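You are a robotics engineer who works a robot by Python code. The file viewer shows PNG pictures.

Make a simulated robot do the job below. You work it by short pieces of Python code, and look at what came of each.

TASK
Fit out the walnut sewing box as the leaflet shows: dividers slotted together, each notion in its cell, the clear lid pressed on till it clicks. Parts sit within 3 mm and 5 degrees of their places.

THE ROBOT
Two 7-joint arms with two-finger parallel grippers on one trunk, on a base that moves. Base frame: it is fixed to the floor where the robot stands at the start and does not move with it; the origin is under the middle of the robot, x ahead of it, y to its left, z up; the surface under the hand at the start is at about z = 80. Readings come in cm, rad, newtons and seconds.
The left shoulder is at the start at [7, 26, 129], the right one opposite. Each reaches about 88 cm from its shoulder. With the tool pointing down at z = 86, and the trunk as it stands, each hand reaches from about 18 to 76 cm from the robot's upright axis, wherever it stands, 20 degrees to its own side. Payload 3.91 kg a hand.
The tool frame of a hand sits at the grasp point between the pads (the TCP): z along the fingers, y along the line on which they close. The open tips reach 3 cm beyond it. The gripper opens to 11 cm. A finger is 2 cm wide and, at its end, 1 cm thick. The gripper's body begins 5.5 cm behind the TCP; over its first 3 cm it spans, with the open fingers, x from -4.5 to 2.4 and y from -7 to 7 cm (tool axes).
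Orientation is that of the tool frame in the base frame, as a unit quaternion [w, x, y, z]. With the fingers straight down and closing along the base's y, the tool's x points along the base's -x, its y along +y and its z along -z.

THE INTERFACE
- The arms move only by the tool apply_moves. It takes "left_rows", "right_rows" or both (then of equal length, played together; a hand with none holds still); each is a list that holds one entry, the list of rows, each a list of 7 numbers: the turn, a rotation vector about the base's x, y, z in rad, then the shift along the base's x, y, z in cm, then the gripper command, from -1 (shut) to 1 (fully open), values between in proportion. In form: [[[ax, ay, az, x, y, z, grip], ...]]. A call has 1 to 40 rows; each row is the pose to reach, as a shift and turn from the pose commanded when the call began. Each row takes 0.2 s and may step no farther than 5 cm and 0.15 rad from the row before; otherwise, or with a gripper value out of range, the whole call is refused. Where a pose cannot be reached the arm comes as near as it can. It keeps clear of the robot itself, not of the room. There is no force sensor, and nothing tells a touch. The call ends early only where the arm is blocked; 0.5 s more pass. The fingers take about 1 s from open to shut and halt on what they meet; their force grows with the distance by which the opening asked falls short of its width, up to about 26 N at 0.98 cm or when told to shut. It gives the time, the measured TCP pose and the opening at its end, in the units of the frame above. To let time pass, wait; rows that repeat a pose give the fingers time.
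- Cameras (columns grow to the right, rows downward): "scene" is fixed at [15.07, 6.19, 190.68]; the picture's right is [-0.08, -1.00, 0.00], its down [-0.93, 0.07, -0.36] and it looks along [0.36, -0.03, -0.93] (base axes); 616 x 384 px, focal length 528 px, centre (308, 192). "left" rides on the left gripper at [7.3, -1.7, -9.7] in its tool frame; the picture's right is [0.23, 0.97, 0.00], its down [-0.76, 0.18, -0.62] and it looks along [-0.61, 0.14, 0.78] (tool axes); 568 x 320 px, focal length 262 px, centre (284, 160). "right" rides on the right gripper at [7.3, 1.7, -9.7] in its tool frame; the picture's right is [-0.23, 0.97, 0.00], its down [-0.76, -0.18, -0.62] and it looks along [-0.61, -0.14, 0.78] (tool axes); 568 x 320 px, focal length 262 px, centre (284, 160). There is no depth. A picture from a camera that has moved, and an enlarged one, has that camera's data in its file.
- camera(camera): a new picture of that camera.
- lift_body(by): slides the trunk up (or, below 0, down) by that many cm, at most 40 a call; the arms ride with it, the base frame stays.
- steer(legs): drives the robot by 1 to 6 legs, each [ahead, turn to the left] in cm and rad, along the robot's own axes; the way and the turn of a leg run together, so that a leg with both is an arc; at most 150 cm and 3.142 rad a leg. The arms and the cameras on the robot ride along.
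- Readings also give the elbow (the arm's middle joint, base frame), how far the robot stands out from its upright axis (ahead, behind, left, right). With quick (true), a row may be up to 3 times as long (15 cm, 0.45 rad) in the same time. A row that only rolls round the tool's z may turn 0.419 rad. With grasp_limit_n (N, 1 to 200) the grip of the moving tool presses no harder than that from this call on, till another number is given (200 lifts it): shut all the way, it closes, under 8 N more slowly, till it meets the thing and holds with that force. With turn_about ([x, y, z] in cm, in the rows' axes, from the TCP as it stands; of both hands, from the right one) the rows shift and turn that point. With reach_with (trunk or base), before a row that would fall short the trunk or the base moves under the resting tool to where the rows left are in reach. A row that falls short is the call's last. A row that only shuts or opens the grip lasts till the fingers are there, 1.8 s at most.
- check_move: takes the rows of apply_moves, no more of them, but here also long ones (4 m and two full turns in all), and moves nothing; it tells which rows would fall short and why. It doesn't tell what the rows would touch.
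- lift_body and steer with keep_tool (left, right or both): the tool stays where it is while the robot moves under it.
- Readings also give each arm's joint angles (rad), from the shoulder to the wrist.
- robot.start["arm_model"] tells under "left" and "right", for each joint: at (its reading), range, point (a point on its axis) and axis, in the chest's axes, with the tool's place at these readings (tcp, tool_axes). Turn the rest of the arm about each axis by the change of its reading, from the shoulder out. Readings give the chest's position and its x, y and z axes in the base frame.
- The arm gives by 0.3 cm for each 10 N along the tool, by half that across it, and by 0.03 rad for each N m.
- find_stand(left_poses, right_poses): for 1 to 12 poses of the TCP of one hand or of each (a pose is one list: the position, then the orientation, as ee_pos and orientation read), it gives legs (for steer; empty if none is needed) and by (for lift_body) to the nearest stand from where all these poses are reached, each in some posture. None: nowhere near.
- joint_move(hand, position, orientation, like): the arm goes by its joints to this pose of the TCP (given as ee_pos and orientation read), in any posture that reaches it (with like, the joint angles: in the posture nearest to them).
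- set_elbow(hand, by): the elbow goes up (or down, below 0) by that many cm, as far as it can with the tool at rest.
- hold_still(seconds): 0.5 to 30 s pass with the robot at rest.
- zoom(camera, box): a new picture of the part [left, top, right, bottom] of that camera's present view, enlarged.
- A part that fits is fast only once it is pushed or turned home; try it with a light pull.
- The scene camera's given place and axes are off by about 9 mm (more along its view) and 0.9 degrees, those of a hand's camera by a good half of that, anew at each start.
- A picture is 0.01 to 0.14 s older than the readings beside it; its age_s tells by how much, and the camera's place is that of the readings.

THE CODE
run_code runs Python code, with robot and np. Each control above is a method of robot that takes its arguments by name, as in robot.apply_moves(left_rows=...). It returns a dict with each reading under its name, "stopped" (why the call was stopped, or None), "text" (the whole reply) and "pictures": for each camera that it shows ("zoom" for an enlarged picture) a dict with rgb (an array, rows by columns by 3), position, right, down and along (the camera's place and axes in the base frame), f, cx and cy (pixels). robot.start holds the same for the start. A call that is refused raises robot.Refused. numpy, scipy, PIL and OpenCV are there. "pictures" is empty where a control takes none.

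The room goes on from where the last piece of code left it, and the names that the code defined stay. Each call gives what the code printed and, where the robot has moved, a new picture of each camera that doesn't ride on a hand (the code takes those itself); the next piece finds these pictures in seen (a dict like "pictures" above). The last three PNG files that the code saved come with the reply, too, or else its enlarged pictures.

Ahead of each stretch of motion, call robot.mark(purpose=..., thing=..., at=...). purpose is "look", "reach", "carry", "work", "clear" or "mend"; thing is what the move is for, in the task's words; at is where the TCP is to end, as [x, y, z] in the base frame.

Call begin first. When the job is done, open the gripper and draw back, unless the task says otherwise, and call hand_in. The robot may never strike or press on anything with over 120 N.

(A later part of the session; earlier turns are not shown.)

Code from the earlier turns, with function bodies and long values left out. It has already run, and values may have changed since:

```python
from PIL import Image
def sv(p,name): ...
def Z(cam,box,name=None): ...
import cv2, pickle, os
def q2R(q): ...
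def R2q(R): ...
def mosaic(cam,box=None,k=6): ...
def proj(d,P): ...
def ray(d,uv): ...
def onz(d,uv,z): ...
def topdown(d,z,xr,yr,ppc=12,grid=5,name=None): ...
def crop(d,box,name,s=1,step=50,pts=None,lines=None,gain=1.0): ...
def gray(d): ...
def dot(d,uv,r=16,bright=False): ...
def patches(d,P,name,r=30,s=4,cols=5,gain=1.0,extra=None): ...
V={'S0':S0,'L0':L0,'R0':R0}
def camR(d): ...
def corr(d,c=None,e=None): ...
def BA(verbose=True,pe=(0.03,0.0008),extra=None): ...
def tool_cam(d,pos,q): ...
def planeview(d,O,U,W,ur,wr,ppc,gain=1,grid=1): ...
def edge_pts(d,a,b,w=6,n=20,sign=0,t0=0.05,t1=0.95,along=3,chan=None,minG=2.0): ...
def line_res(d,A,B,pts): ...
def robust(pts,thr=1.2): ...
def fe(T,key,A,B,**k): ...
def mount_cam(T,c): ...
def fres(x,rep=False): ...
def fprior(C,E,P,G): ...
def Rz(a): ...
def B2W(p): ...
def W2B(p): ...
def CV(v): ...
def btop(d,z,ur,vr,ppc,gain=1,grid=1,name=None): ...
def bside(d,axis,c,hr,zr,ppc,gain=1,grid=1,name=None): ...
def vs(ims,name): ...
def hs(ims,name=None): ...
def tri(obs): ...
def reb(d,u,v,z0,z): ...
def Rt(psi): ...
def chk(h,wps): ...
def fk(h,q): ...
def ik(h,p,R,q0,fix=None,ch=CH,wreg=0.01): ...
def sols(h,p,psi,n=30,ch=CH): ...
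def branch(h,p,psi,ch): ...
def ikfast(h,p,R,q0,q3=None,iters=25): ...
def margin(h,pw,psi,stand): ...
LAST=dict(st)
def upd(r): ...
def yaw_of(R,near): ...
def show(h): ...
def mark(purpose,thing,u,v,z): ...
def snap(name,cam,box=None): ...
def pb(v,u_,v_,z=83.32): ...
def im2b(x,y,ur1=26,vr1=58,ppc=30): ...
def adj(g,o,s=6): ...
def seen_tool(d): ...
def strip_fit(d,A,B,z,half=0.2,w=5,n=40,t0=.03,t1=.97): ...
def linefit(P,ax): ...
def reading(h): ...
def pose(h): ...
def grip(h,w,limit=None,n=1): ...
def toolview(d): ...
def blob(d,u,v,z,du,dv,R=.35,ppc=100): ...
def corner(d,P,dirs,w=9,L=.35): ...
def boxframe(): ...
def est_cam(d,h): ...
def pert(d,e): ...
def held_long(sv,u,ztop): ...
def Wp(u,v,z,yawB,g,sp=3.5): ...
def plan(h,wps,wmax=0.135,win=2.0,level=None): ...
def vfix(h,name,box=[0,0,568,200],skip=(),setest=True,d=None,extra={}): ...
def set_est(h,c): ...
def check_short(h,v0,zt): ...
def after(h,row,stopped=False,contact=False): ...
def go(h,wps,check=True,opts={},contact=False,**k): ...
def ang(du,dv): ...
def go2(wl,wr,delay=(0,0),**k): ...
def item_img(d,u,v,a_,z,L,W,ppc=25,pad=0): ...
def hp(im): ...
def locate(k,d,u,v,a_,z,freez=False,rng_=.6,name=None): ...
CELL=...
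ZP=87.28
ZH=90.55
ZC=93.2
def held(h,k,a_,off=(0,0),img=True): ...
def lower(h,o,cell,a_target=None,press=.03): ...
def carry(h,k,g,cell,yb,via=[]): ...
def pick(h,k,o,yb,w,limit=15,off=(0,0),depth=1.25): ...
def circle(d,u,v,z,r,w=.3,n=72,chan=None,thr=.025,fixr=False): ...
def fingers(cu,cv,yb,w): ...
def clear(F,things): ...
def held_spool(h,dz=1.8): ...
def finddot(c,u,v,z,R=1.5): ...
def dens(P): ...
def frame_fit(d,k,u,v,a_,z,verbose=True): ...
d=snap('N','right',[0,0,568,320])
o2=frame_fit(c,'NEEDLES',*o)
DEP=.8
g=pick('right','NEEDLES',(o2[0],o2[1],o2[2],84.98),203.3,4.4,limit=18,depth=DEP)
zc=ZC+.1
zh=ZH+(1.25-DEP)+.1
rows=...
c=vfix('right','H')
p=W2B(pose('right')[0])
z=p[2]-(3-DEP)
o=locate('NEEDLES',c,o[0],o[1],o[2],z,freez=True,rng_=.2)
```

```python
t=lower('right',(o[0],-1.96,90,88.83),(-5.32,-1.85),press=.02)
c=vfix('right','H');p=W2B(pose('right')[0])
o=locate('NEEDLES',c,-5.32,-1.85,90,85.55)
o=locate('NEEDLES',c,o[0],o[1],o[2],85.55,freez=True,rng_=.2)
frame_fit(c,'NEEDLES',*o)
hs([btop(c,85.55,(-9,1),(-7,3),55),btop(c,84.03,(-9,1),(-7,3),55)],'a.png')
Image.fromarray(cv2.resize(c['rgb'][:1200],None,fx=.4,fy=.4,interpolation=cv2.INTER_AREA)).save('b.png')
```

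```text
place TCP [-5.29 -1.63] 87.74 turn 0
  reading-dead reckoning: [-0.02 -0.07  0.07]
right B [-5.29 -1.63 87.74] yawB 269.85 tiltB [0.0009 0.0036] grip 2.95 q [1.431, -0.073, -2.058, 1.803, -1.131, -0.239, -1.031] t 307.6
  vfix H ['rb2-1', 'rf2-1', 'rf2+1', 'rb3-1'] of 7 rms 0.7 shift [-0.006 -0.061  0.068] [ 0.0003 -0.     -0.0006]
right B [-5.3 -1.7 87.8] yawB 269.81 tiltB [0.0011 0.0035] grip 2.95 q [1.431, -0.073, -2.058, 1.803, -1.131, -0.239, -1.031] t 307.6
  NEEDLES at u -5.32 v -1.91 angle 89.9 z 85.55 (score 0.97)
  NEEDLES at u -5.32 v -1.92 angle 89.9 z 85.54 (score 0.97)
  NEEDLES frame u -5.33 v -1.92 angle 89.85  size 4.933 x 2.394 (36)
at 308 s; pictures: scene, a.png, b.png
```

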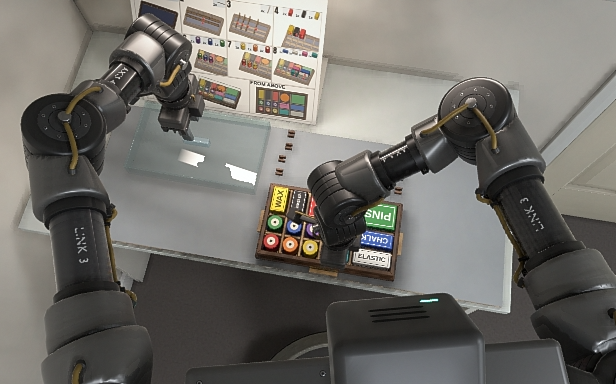

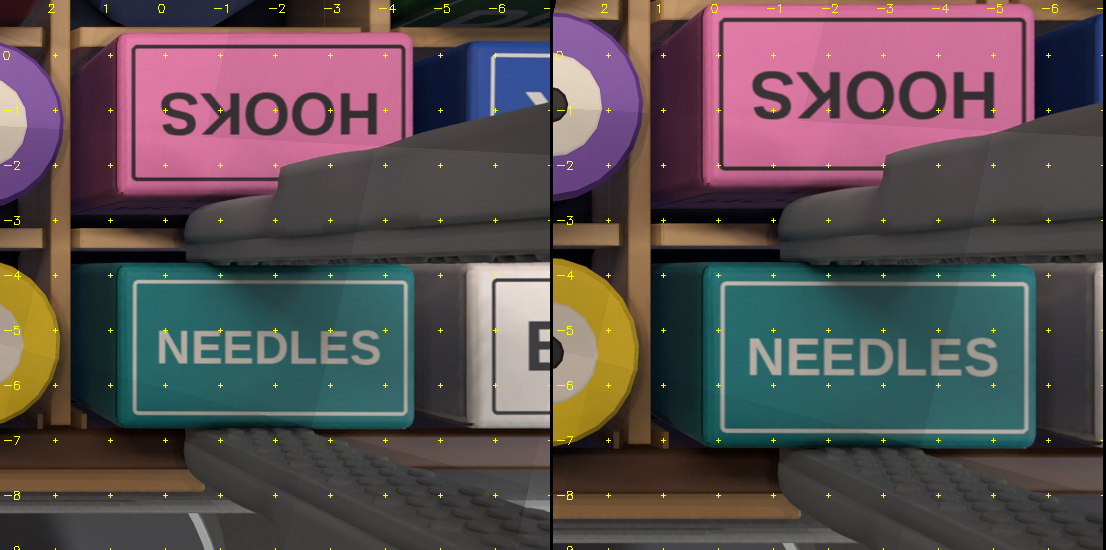

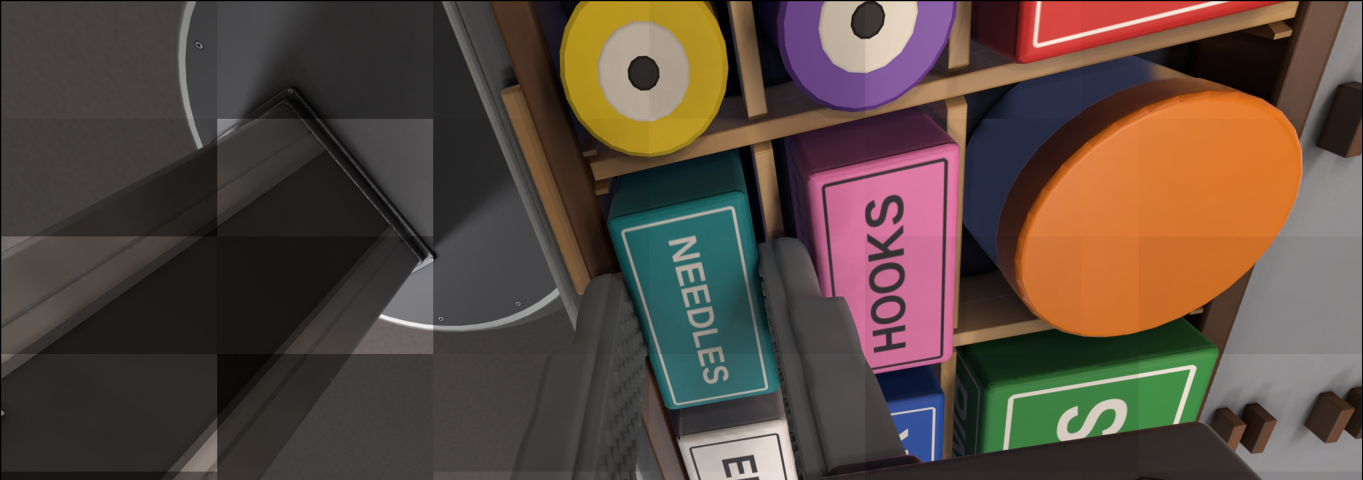

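```python
p=W2B(pose('right')[0])
mark('clear','NEEDLES',p[0]-.08,p[1],89.6)
grip('right',3.3)
c=vfix('right','H')
o=locate('NEEDLES',c,-5.32,-1.85,90,85.55)
o=locate('HOOKS',c,-1.05,-1.9,90,85.55)
hs([btop(c,85.55,(-8,1),(-5,2),75),btop(c,84.8,(-8,1),(-5,2),75)],'a.png')
```

```text
right opening 3.27
  vfix H ['rb2-1', 'rf2-1', 'rf2+1', 'rb3-1'] of 6 rms 0.3 shift [ 0.02  -0.007 -0.07 ] [0.0001 0.0001 0.    ]
right B [-5.28 -1.7  87.73] yawB 269.81 tiltB [0.0012 0.0036] grip 3.27 q [1.431, -0.075, -2.058, 1.801, -1.133, -0.239, -1.031] t 308.2
  NEEDLES at u -5.33 v -1.91 angle 89.8 z 85.55 (score 0.98)
  HOOKS at u -0.88 v -1.89 angle 89.9 z 85.55 (score 0.90)
at 308 s; pictures: scene, a.png
```

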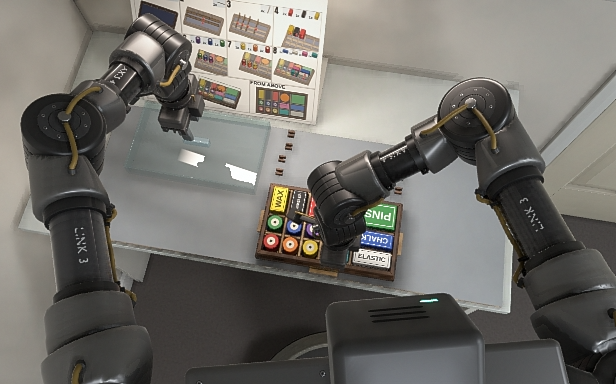

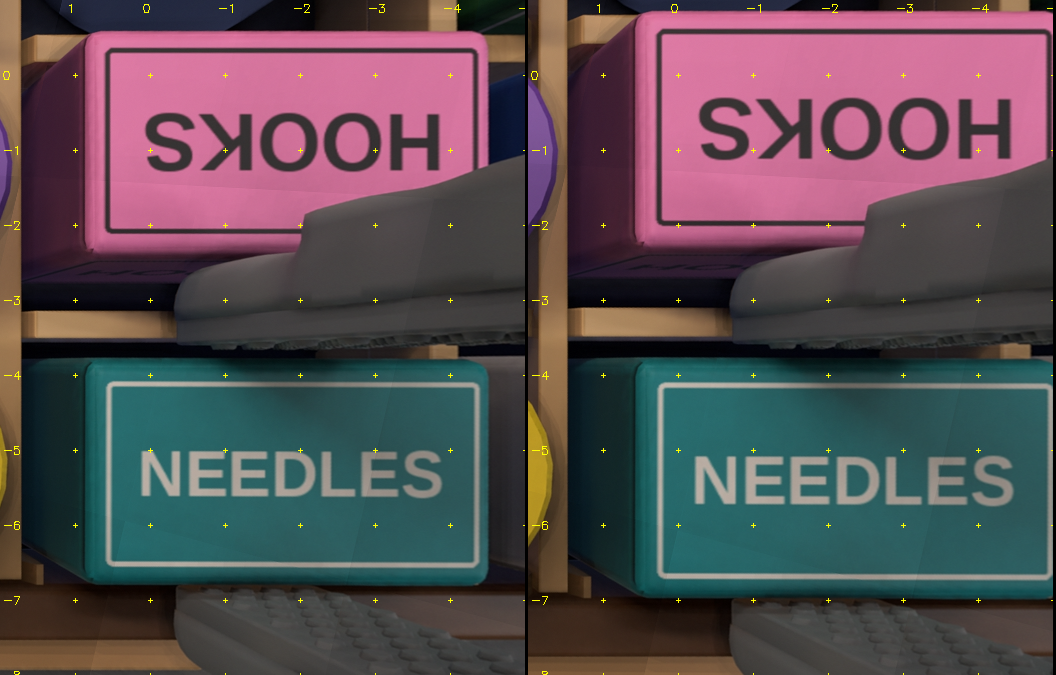

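```python
p=W2B(pose('right')[0])
go('right',[Wp(p[0]-.1,p[1],p[2]+.05,270,3.3,.15),Wp(p[0]-.1,p[1],p[2]+1.1,270,3.3,.45),Wp(p[0]-.1,p[1],89.7,270,3.3,1.0)],win=.7)
c=vfix('right','H')
o=locate('NEEDLES',c,-5.32,-1.85,90,85.55)
o=locate('HOOKS',c,-1.05,-1.9,90,85.55)
circle(c,4.45,-1.95,85.55,2.72,chan=[1,0,-1])
hs([btop(c,85.55,(-8,8),(-6,3),55),btop(c,84.03,(-8,8),(-6,3),55)],'a.png')
```

```text
reading-dead reckoning: [-0.05 -0.02  0.04]
right B [-5.38 -1.7  89.7 ] yawB 269.98 tiltB [0.0031 0.0027] grip 3.27 q [1.468, -0.072, -2.03, 1.847, -1.159, -0.216, -0.991] t 309.6
  vfix H ['rf2-1', 'rf2+1', 'rb3-1'] of 6 rms 0.6 shift [-0.085  0.017 -0.008] [-0.0001 -0.0002 -0.002 ]
right B [-5.47 -1.69 89.69] yawB 269.86 tiltB [0.003  0.0025] grip 3.27 q [1.468, -0.072, -2.03, 1.847, -1.159, -0.216, -0.991] t 309.6
  NEEDLES at u -5.39 v -1.90 angle 89.9 z 85.55 (score 0.99)
  HOOKS at u -0.88 v -1.89 angle 90.0 z 85.55 (score 0.94)
  circle u 4.38 v -1.93 r 2.723 (69 pts)
at 310 s; pictures: scene, a.png
```

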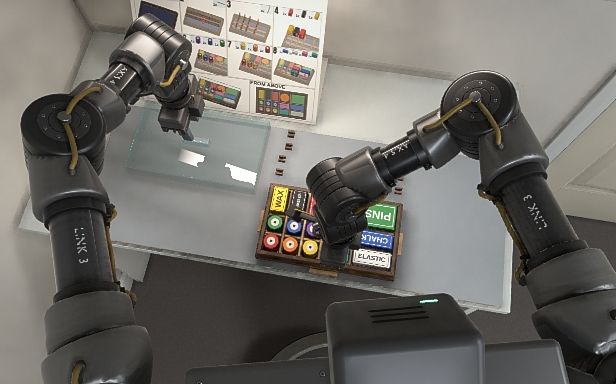

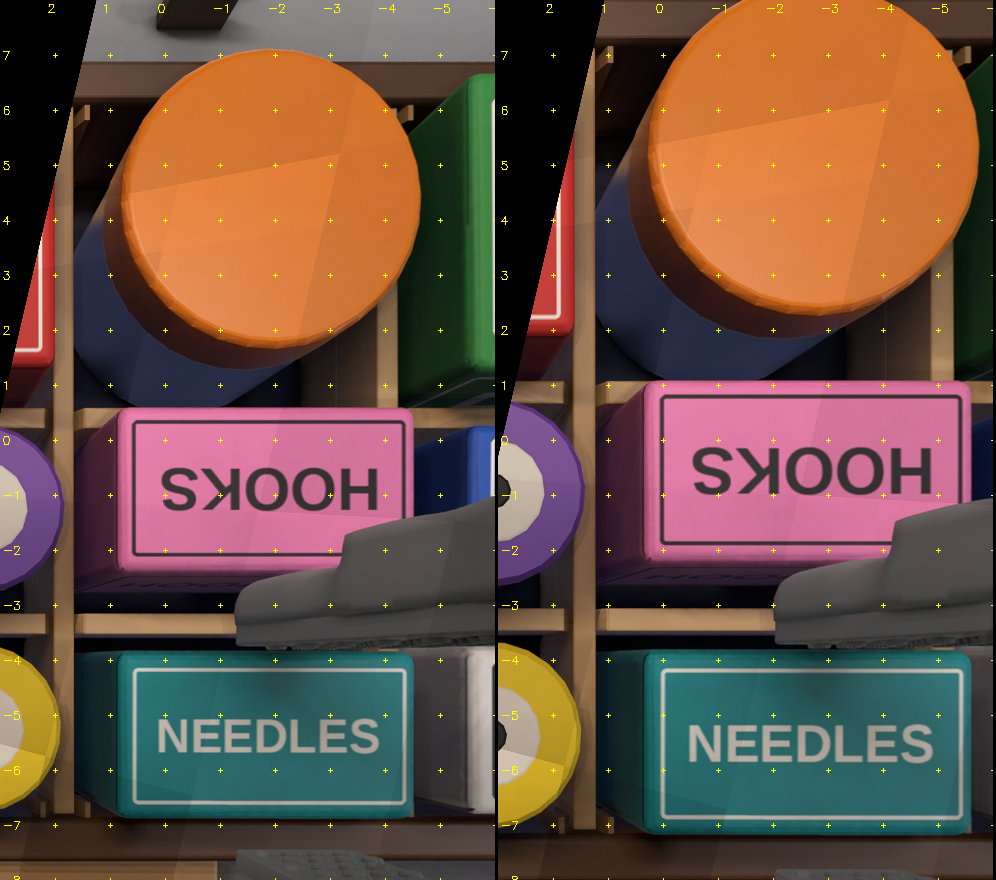

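```python
mark('mend','HOOKS and the tin',3.92,-4.13,87.6)
go('right',[Wp(3.4,-3.9,89.7,270,5.22,2.5),Wp(4.39,-4.13,88.85,270,5.22,.9)],win=1.2)
c=vfix('right','H')
oh=locate('HOOKS',c,-.9,-1.9,90,85.55)
ot=circle(c,4.4,-1.95,85.55,2.72,chan=[1,0,-1])
p=W2B(pose('right')[0]);F=fingers(p[0],p[1],270,LAST['right_grip_width'])
print(clear(F,{'tin':np.array(ot),'HOOKS':np.array([oh[0],oh[1],1.5,2.7]),'PINS':np.array([4.1,-9.41,2.7,3.75])}))
hs([btop(c,85.55,(-3,10),(-7,3),55),btop(c,p[2]-3,(-3,10),(-7,3),55)],'a.png')
Image.fromarray(cv2.resize(c['rgb'][:1200],None,fx=.4,fy=.4,interpolation=cv2.INTER_AREA)).save('b.png')
```

```text
reading-dead reckoning: [ 0.09 -0.04 -0.01]
right B [ 4.42 -4.14 88.85] yawB 269.98 tiltB [ 0.001  -0.0025] grip 5.18 q [1.491, 0.068, -2.061, 1.649, -1.082, -0.12, -1.316] t 311.4
  vfix H ['rf2-1', 'rb3+1'] of 5 rms 1.0 shift [ 0.025 -0.033  0.006] [-0.0002 -0.0005 -0.0019]
  HOOKS at u -0.87 v -1.89 angle 90.0 z 85.55 (score 0.97)
  circle u 4.47 v -1.93 r 2.720 (62 pts)
{'tin': 0.09, 'HOOKS': 0.2, 'PINS': 0.52}
at 311 s; pictures: scene, a.png, b.png
```

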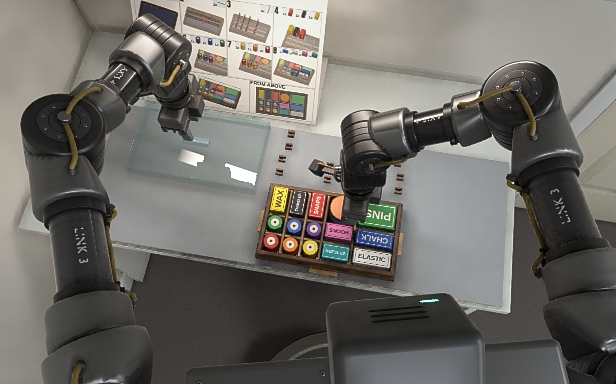

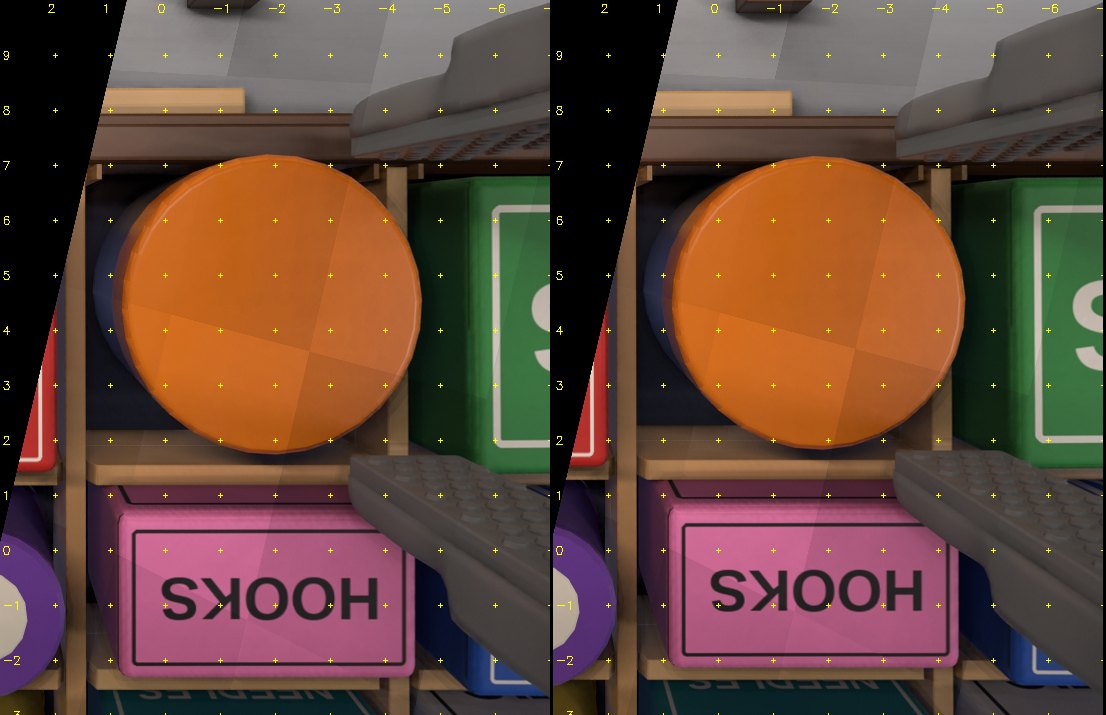

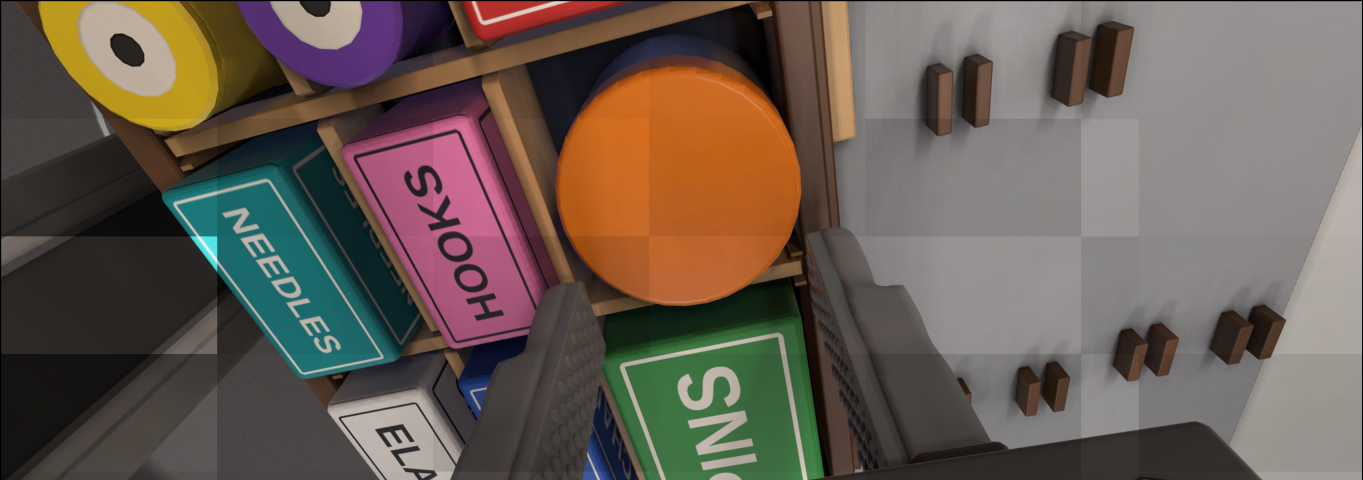

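```python
go('right',[Wp(4.45,-4.14,87.6,270,5.22,.4)],win=.8,contact=True)
c=vfix('right','H')
oh=locate('HOOKS',c,-.9,-1.9,90,85.55)
ot=circle(c,4.45,-1.95,85.55,2.72,chan=[1,0,-1])
p=W2B(pose('right')[0]);F=fingers(p[0],p[1],270,LAST['right_grip_width'])
print(clear(F,{'tin':np.array(ot),'HOOKS':np.array([oh[0],oh[1],1.5,2.7]),'PINS':np.array([4.1,-9.41,2.7,3.75])}))
hs([btop(c,85.55,(-3,10),(-7,3),55),btop(c,p[2]-3,(-3,10),(-7,3),55)],'a.png')
```

```text
reading-dead reckoning: [ 0.07 -0.06  0.06]
right B [ 4.45 -4.14 87.6 ] yawB 270.00 tiltB [ 0.0006 -0.0031] grip 5.18 q [1.477, 0.056, -2.091, 1.623, -1.051, -0.126, -1.328] t 312.6
  vfix H ['rf2-1'] of 5 rms 1.6 shift [-0.049  0.028 -0.044] [-0.0005 -0.     -0.0007]
  HOOKS at u -0.90 v -1.86 angle 90.0 z 85.55 (score 0.93)
  circle u 4.40 v -1.89 r 2.697 (62 pts)
{'tin': 0.14, 'HOOKS': 0.26, 'PINS': 0.52}
at 313 s; pictures: scene, a.png
```

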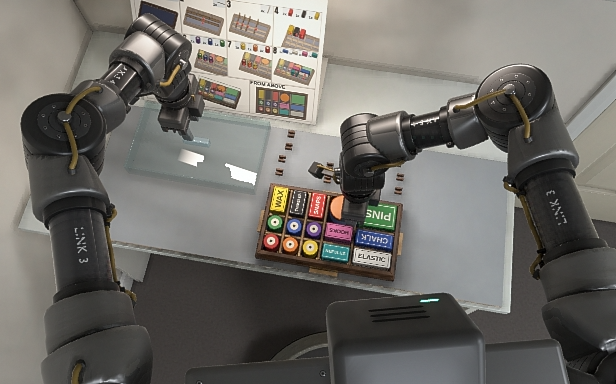

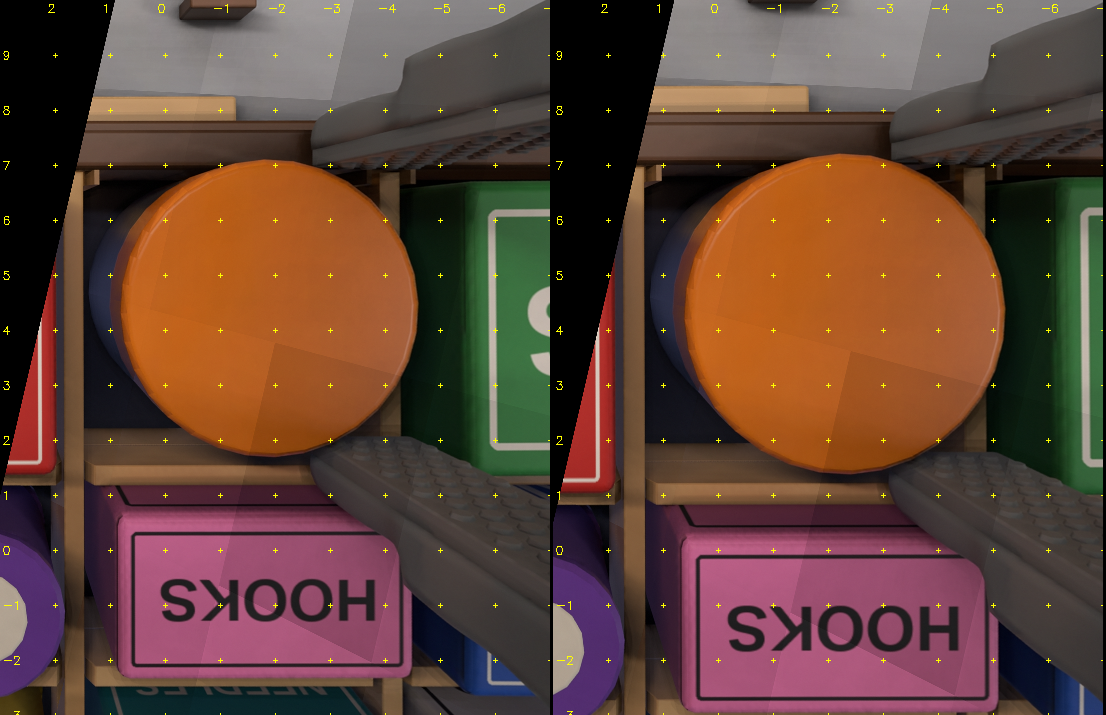

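```python
def meas():
    d=mosaic('right',[0,0,568,200]);V['H']=d;c=est_cam(d,'right')
    oh=locate('HOOKS',c,-1.0,-1.9,90,85.55,freez=True);oh=frame_fit(c,'HOOKS',*oh)
    on=locate('NEEDLES',c,-5.39,-1.9,90,85.55,freez=True)
    ot=circle(c,4.3,-1.9,85.55,2.72,chan=[1,0,-1])
    return c,oh,ot
c,oh,ot=meas()
go('right',[Wp(3.99,-4.14,87.6,270,5.22,.16)],win=.6,contact=True)
c,oh,ot=meas()
hs([btop(c,85.55,(-7,9),(-7,3),50),btop(c,84.03,(-7,9),(-7,3),50)],'a.png')
```

```text
HOOKS at u -0.90 v -1.93 angle 90.1 z 85.50 (score 0.96)
  HOOKS frame u -0.91 v -1.93 angle 90.11  size 4.915 x 2.416 (36)
  NEEDLES at u -5.42 v -1.96 angle 90.0 z 85.50 (score 0.99)
  circle u 4.44 v -1.94 r 2.705 (61 pts)
  reading-dead reckoning: [ 0.03 -0.11  0.08]
right B [ 3.99 -4.14 87.6 ] yawB 269.91 tiltB [ 0.0006 -0.0036] grip 5.18 q [1.475, 0.056, -2.089, 1.641, -1.056, -0.134, -1.312] t 313.9
  HOOKS at u -1.11 v -1.87 angle 87.0 z 85.47 (score 0.96)
  HOOKS frame u -1.11 v -1.87 angle 87.04  size 4.917 x 2.416 (36)
  NEEDLES at u -5.37 v -1.87 angle 90.0 z 85.47 (score 0.94)
  circle u 4.25 v -1.79 r 2.700 (57 pts)
at 314 s; pictures: scene, a.png
```

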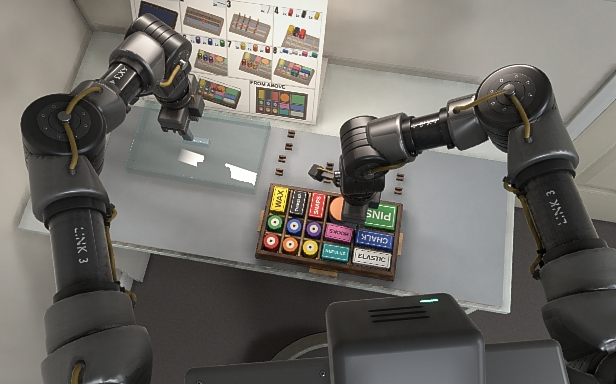

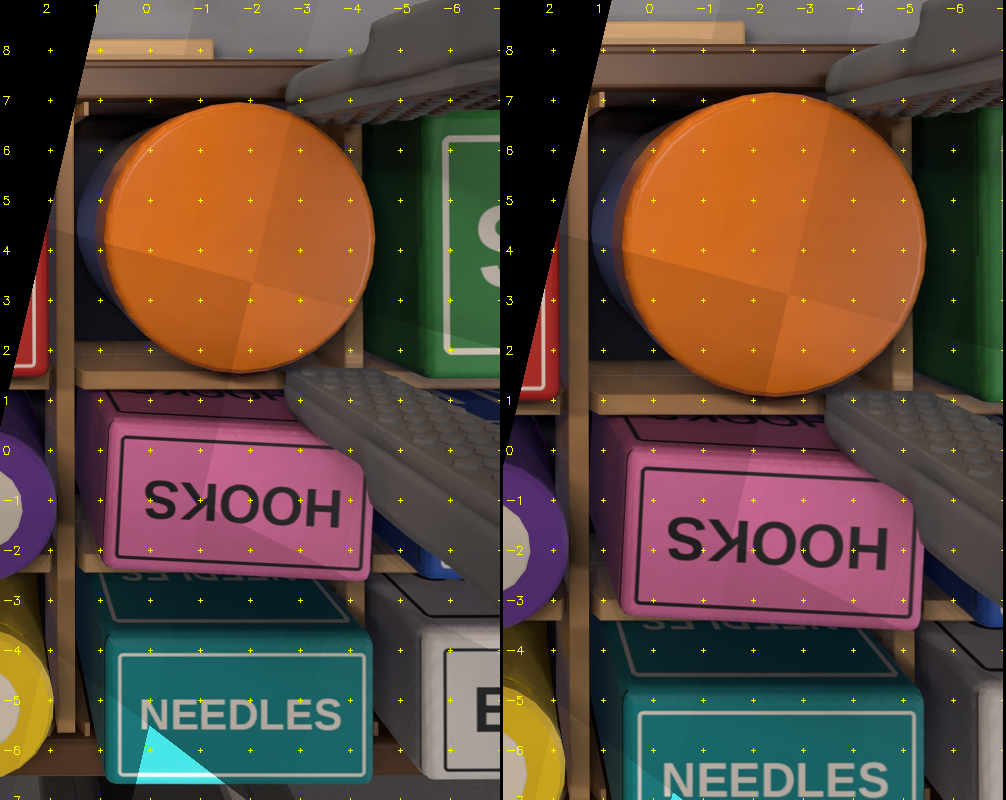

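```python
mark('clear','HOOKS and the tin',4.13,-4.2,90)
go('right',[Wp(4.13,-4.2,87.68,270,5.22,.2),Wp(4.13,-4.2,88.7,270,5.22,.5),Wp(4.13,-4.2,90,270,5.22,1.2)],win=.6)
c,oh,ot=meas()
c=vfix('right','H',d=V['H'])
oh=locate('HOOKS',c,-1.1,-1.9,87,85.55);on=locate('NEEDLES',c,-5.39,-1.9,90,85.55);ot=circle(c,4.25,-1.85,85.55,2.72,chan=[1,0,-1])
hs([btop(c,85.55,(-7,9),(-7,3),50),btop(c,84.03,(-7,9),(-7,3),50)],'a.png')
```

```text
reading-dead reckoning: [ 0.09 -0.05  0.06]
right B [ 4.16 -4.22 90.02] yawB 269.93 tiltB [ 0.0017 -0.0029] grip 5.18 q [1.518, 0.068, -2.061, 1.686, -1.084, -0.11, -1.285] t 315.3
  HOOKS at u -1.14 v -1.94 angle 87.0 z 85.58 (score 0.98)
  HOOKS frame u -1.14 v -1.94 angle 87.04  size 4.916 x 2.417 (36)
  NEEDLES at u -5.40 v -1.94 angle 90.0 z 85.59 (score 0.99)
  circle u 4.20 v -1.91 r 2.728 (65 pts)
  vfix H ['rb3+1'] of 5 rms 0.0 shift [ 0.005  0.022 -0.005] [ 0. -0.  0.]
  HOOKS at u -1.15 v -1.92 angle 87.0 z 85.55 (score 0.97)
  NEEDLES at u -5.42 v -1.93 angle 90.0 z 85.55 (score 0.99)
  circle u 4.20 v -1.88 r 2.727 (65 pts)
at 315 s; pictures: scene, a.png
```

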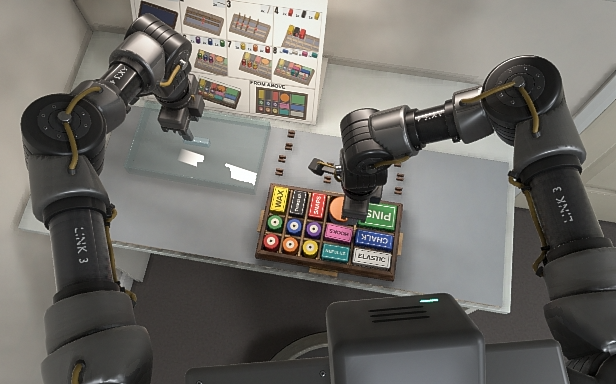

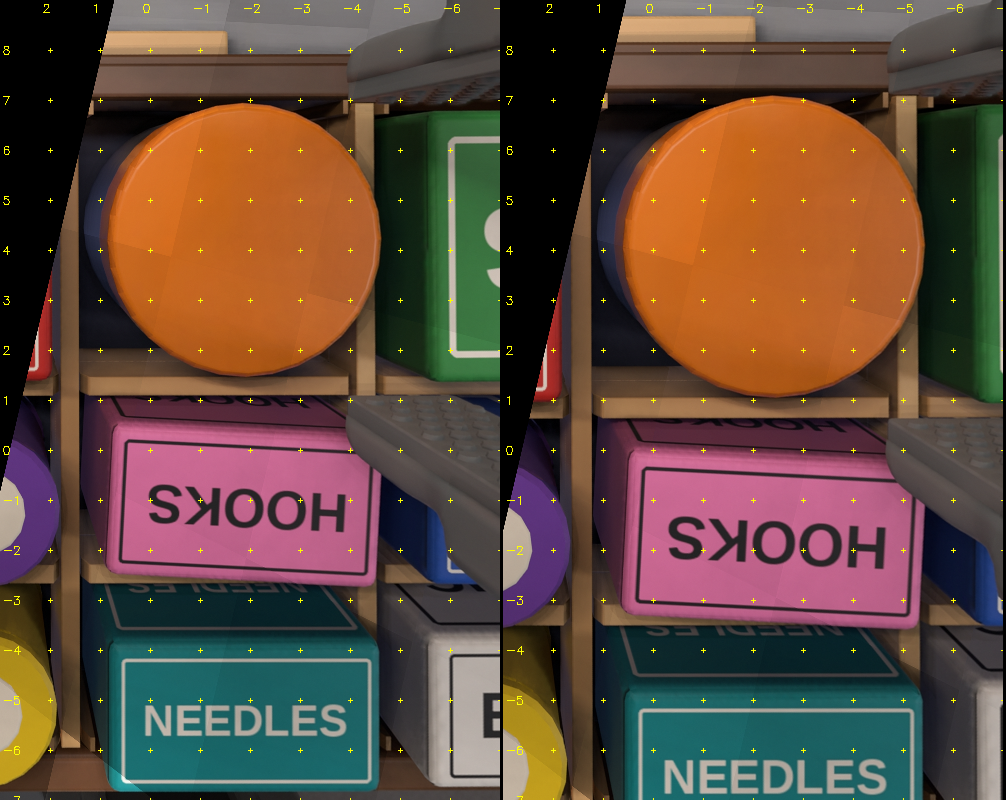

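```python
mark('clear','sewing box',15,-27,91)
go('right',[Wp(7,-11,92,245,6,3),Wp(15,-27,91,170,7,3.5)])
snap('S','scene',[60,90,420,290]);c=CV('S')
TG={'WAX':(4.1,11.65,0),'THIMBLES':(4.1,7.55,0),'SNAPS':(4.1,3.45,0),'PINS':(4.1,-9.4,90),'HOOKS':(-1.2,-1.85,90),'CHALK':(-1.2,-9.4,90),'NEEDLES':(-5.3,-1.85,90),'ELASTIC':(-5.3,-9.4,90)}
def survey(c):
    R={}
    for k,(u,v,a_) in TG.items():
        o=locate(k,c,u,v,a_,85.55);R[k]=o[:3]
    o=circle(c,4.2,-1.85,85.55,2.72,chan=[1,0,-1]);R['tin']=o[:2]
    for k in('green','blue','purple','red','orange','yellow'):
        print(k,end='');o=finddot(c,CELL[k][0],CELL[k][1],85.55);R[k]=o[:2]
    return R
R0_=survey(c)
im=btop(c,85.55,(-10,10),(-16,16),36,grid=2,name='a.png')
```

```text
reading-dead reckoning: [ 0.04 -0.12  0.04]
right B [ 15.02 -27.07  91.02] yawB 170.17 tiltB [-0.0013  0.0002] grip 6.94 q [1.496, 0.681, -1.95, 1.707, -1.155, -0.112, -0.134] t 318.7
  WAX at u 4.17 v 11.71 angle 0.5 z 85.55 (score 0.99)
  THIMBLES at u 4.07 v 7.59 angle -0.6 z 85.55 (score 0.99)
  SNAPS at u 4.15 v 3.47 angle 0.1 z 85.55 (score 0.99)
  PINS at u 4.14 v -9.40 angle 90.4 z 85.55 (score 0.99)
  HOOKS at u -1.07 v -1.91 angle 87.0 z 85.55 (score 0.99)
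  CHALK at u -1.17 v -9.37 angle 89.5 z 85.55 (score 0.99)
  NEEDLES at u -5.33 v -1.91 angle 89.9 z 85.55 (score 1.00)
  ELASTIC at u -5.23 v -9.40 angle 90.1 z 85.55 (score 0.99)
  circle u 4.23 v -1.92 r 2.739 (69 pts)
green  dot at u -1.10 v 11.62 (score 41)
blue  dot at u -1.22 v 7.49 (score 40)
purple  dot at u -1.16 v 3.34 (score 40)
red  dot at u -5.22 v 11.64 (score 41)
orange  dot at u -5.28 v 7.58 (score 41)
yellow  dot at u -5.19 v 3.41 (score 41)
at 319 s; pictures: scene, a.png
```

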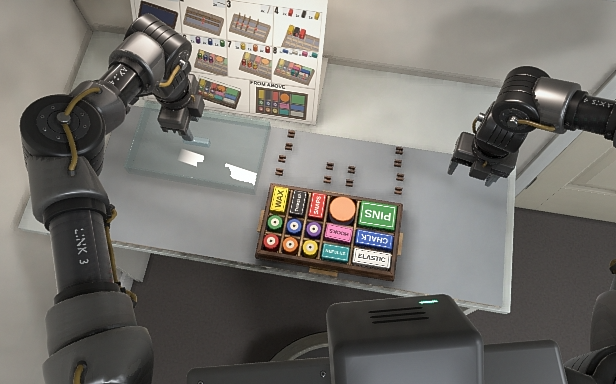

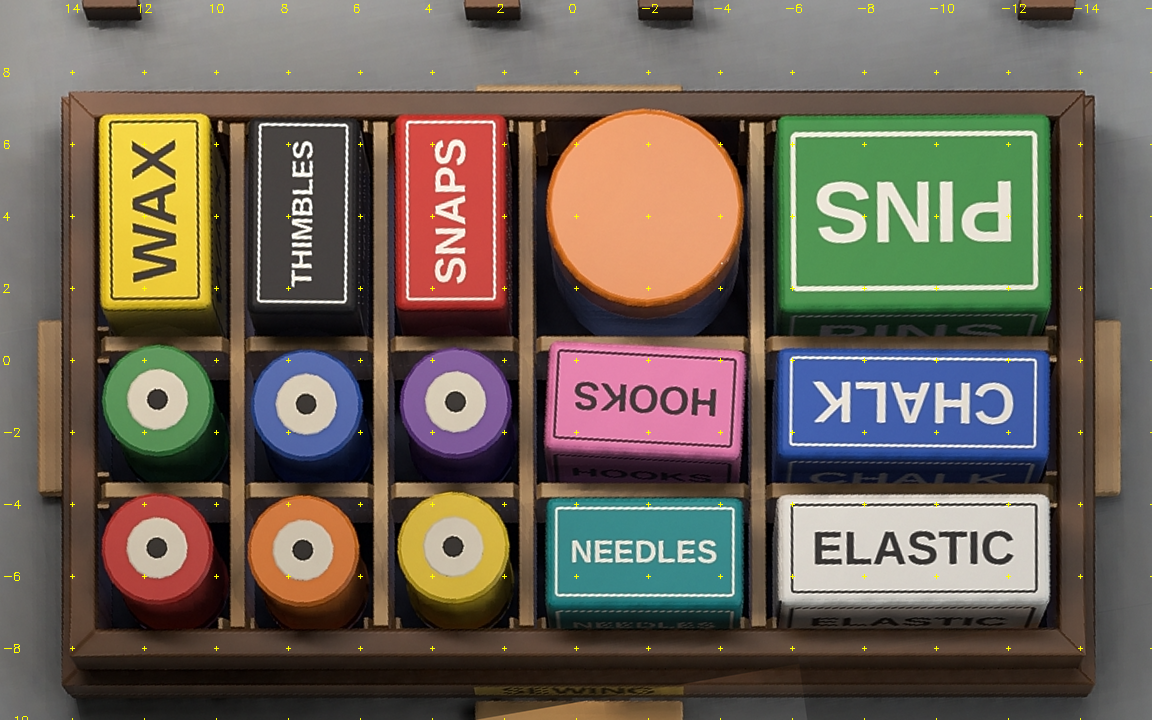

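```python
dl=snap('LL','left',[0,0,568,320]);dr=snap('RR','right',[0,0,568,320])
cl=est_cam(dl,'left');cr=est_cam(dr,'right');cs=CV('S')
Image.fromarray(cv2.resize(dl['rgb'],None,fx=.4,fy=.4,interpolation=cv2.INTER_AREA)).save('a.png')
Image.fromarray(cv2.resize(dr['rgb'],None,fx=.4,fy=.4,interpolation=cv2.INTER_AREA)).save('b.png')
im=btop(cs,84.7,(2,26),(14,50),36,grid=2,name='c.png')
show('left');print(reading('left')[0],pose('left')[0],LAST['left_ee_pos'])
```

```text
LL cam in tool [ 7.352 -1.739 -9.709] [-0.6052  0.1405  0.7836] [0.2267 0.9739 0.0005]
RR cam in tool [ 7.357  1.787 -9.805] [-0.6076 -0.1421  0.7814] [-0.229   0.9735 -0.0011]
left B [14.48 32.32 94.49] yawB 269.94 tiltB [-0.0039 -0.0013] grip 3.65 q [1.541, 0.351, -1.972, 0.979, -1.206, 0.202, 0.421] t 318.7
[68.84222116 27.56042099 94.30887383] [68.80671304 27.46705216 94.49210342] [68.87, 27.52, 94.45]
at 319 s; pictures: a.png, b.png, c.png
```

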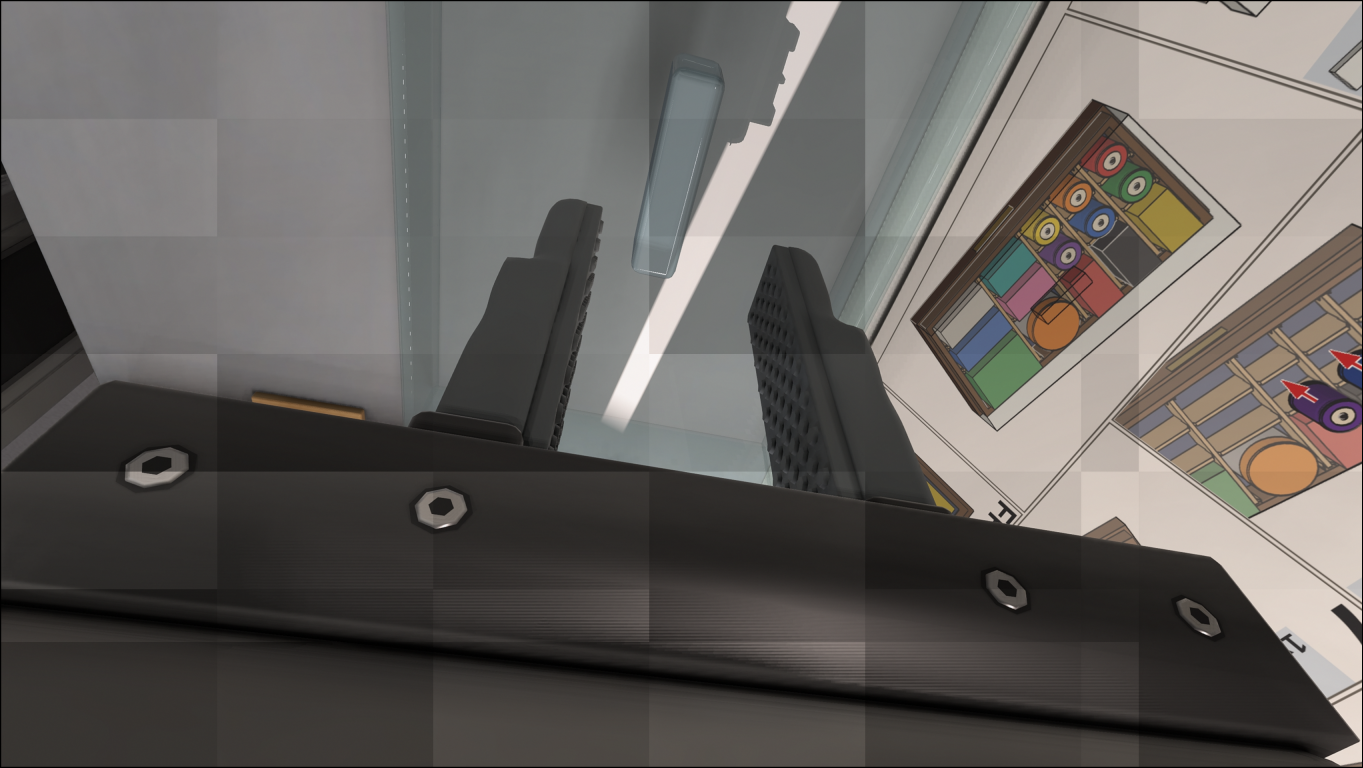

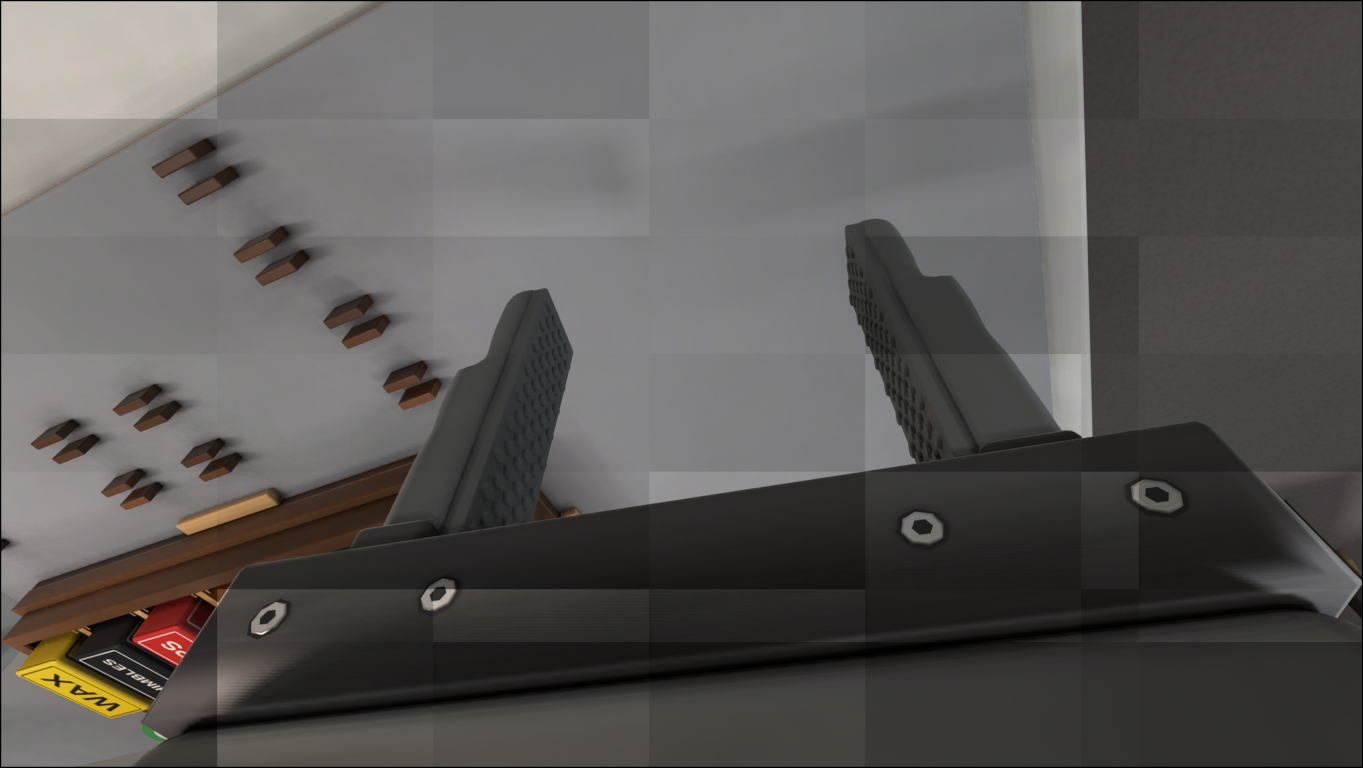

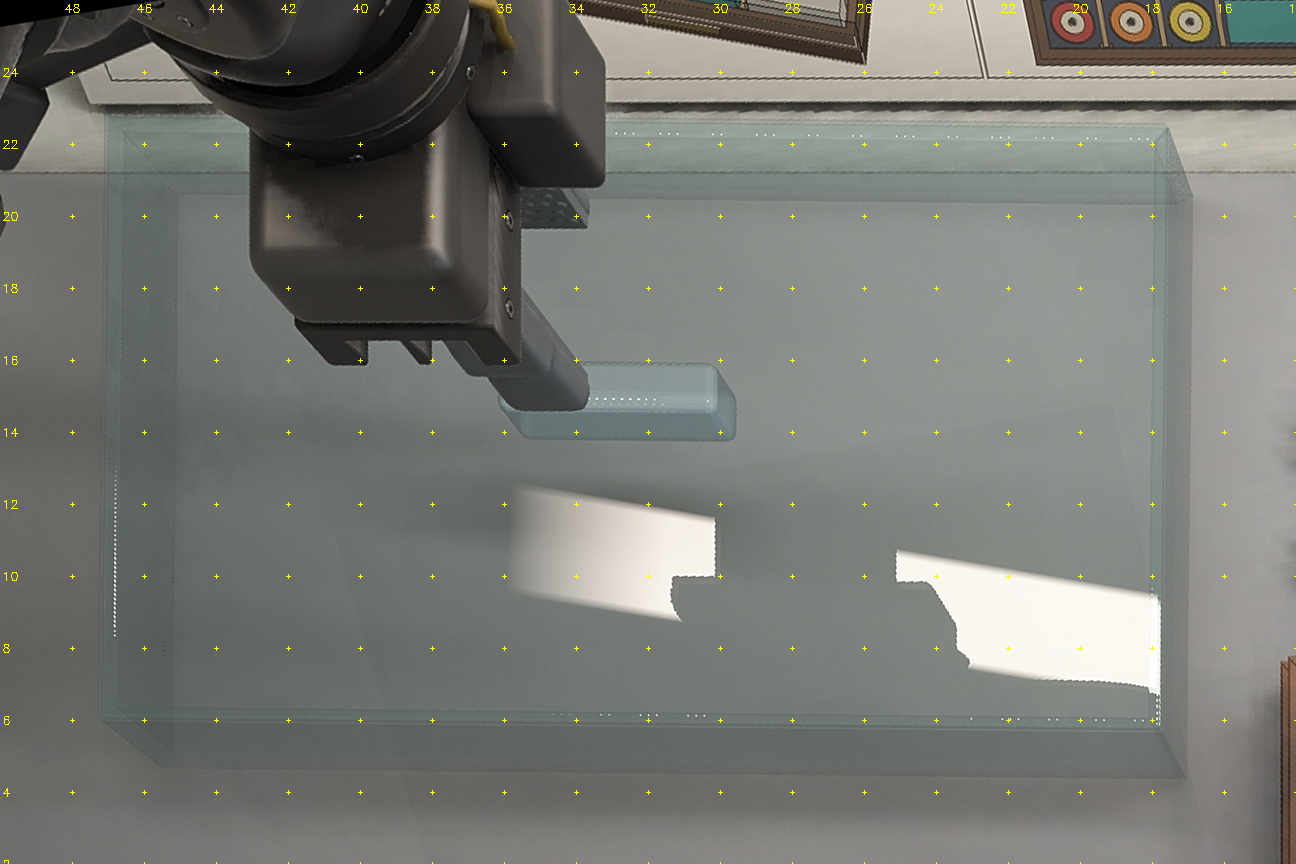

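```python
def enh(im,s=40,g=4.):
    f=im.astype(np.float32);f=cv2.GaussianBlur(f,(0,0),1.0);b=cv2.GaussianBlur(f,(0,0),s)
    return np.clip(128+(f-b)*g,0,255).astype(np.uint8)
def lab(im,ur,vr,ppc,grid=1):
    im=np.ascontiguousarray(im)
    for u in np.arange(np.ceil(ur[0]/grid)*grid,ur[1],grid):
        r=int((ur[1]-u)*ppc);cv2.putText(im,'%g'%round(u,2),(8,r+4),0,.4,(255,255,0),1);cv2.line(im,(0,r),(6,r),(255,255,0),1)
    for v in np.arange(np.ceil(vr[0]/grid)*grid,vr[1],grid):
        x=int((vr[1]-v)*ppc);cv2.putText(im,'%g'%round(v,2),(x-8,18),0,.4,(255,255,0),1);cv2.line(im,(x,0),(x,6),(255,255,0),1)
    return im
def ev(c,z,ur,vr,ppc,g=4.,s=40): return lab(enh(btop(c,z,ur,vr,ppc,grid=0),s,g),ur,vr,ppc)
vs([hs([ev(cs,84.7,(19,24),(43.5,48.5),100),ev(cs,84.7,(19,24),(16,21),100)]),hs([ev(cs,84.7,(3.5,8.5),(43.5,48.5),100),ev(cs,84.7,(3.5,8.5),(16,21),100)])],'a.png')
Image.fromarray(ev(cl,84.7,(3,25),(15,42),45)).save('b.png')
Image.fromarray(ev(cl,86.8,(12,17),(28,38),120,g=2.5)).save('c.png')
```

```text
at 319 s; pictures: a.png, b.png, c.png
```

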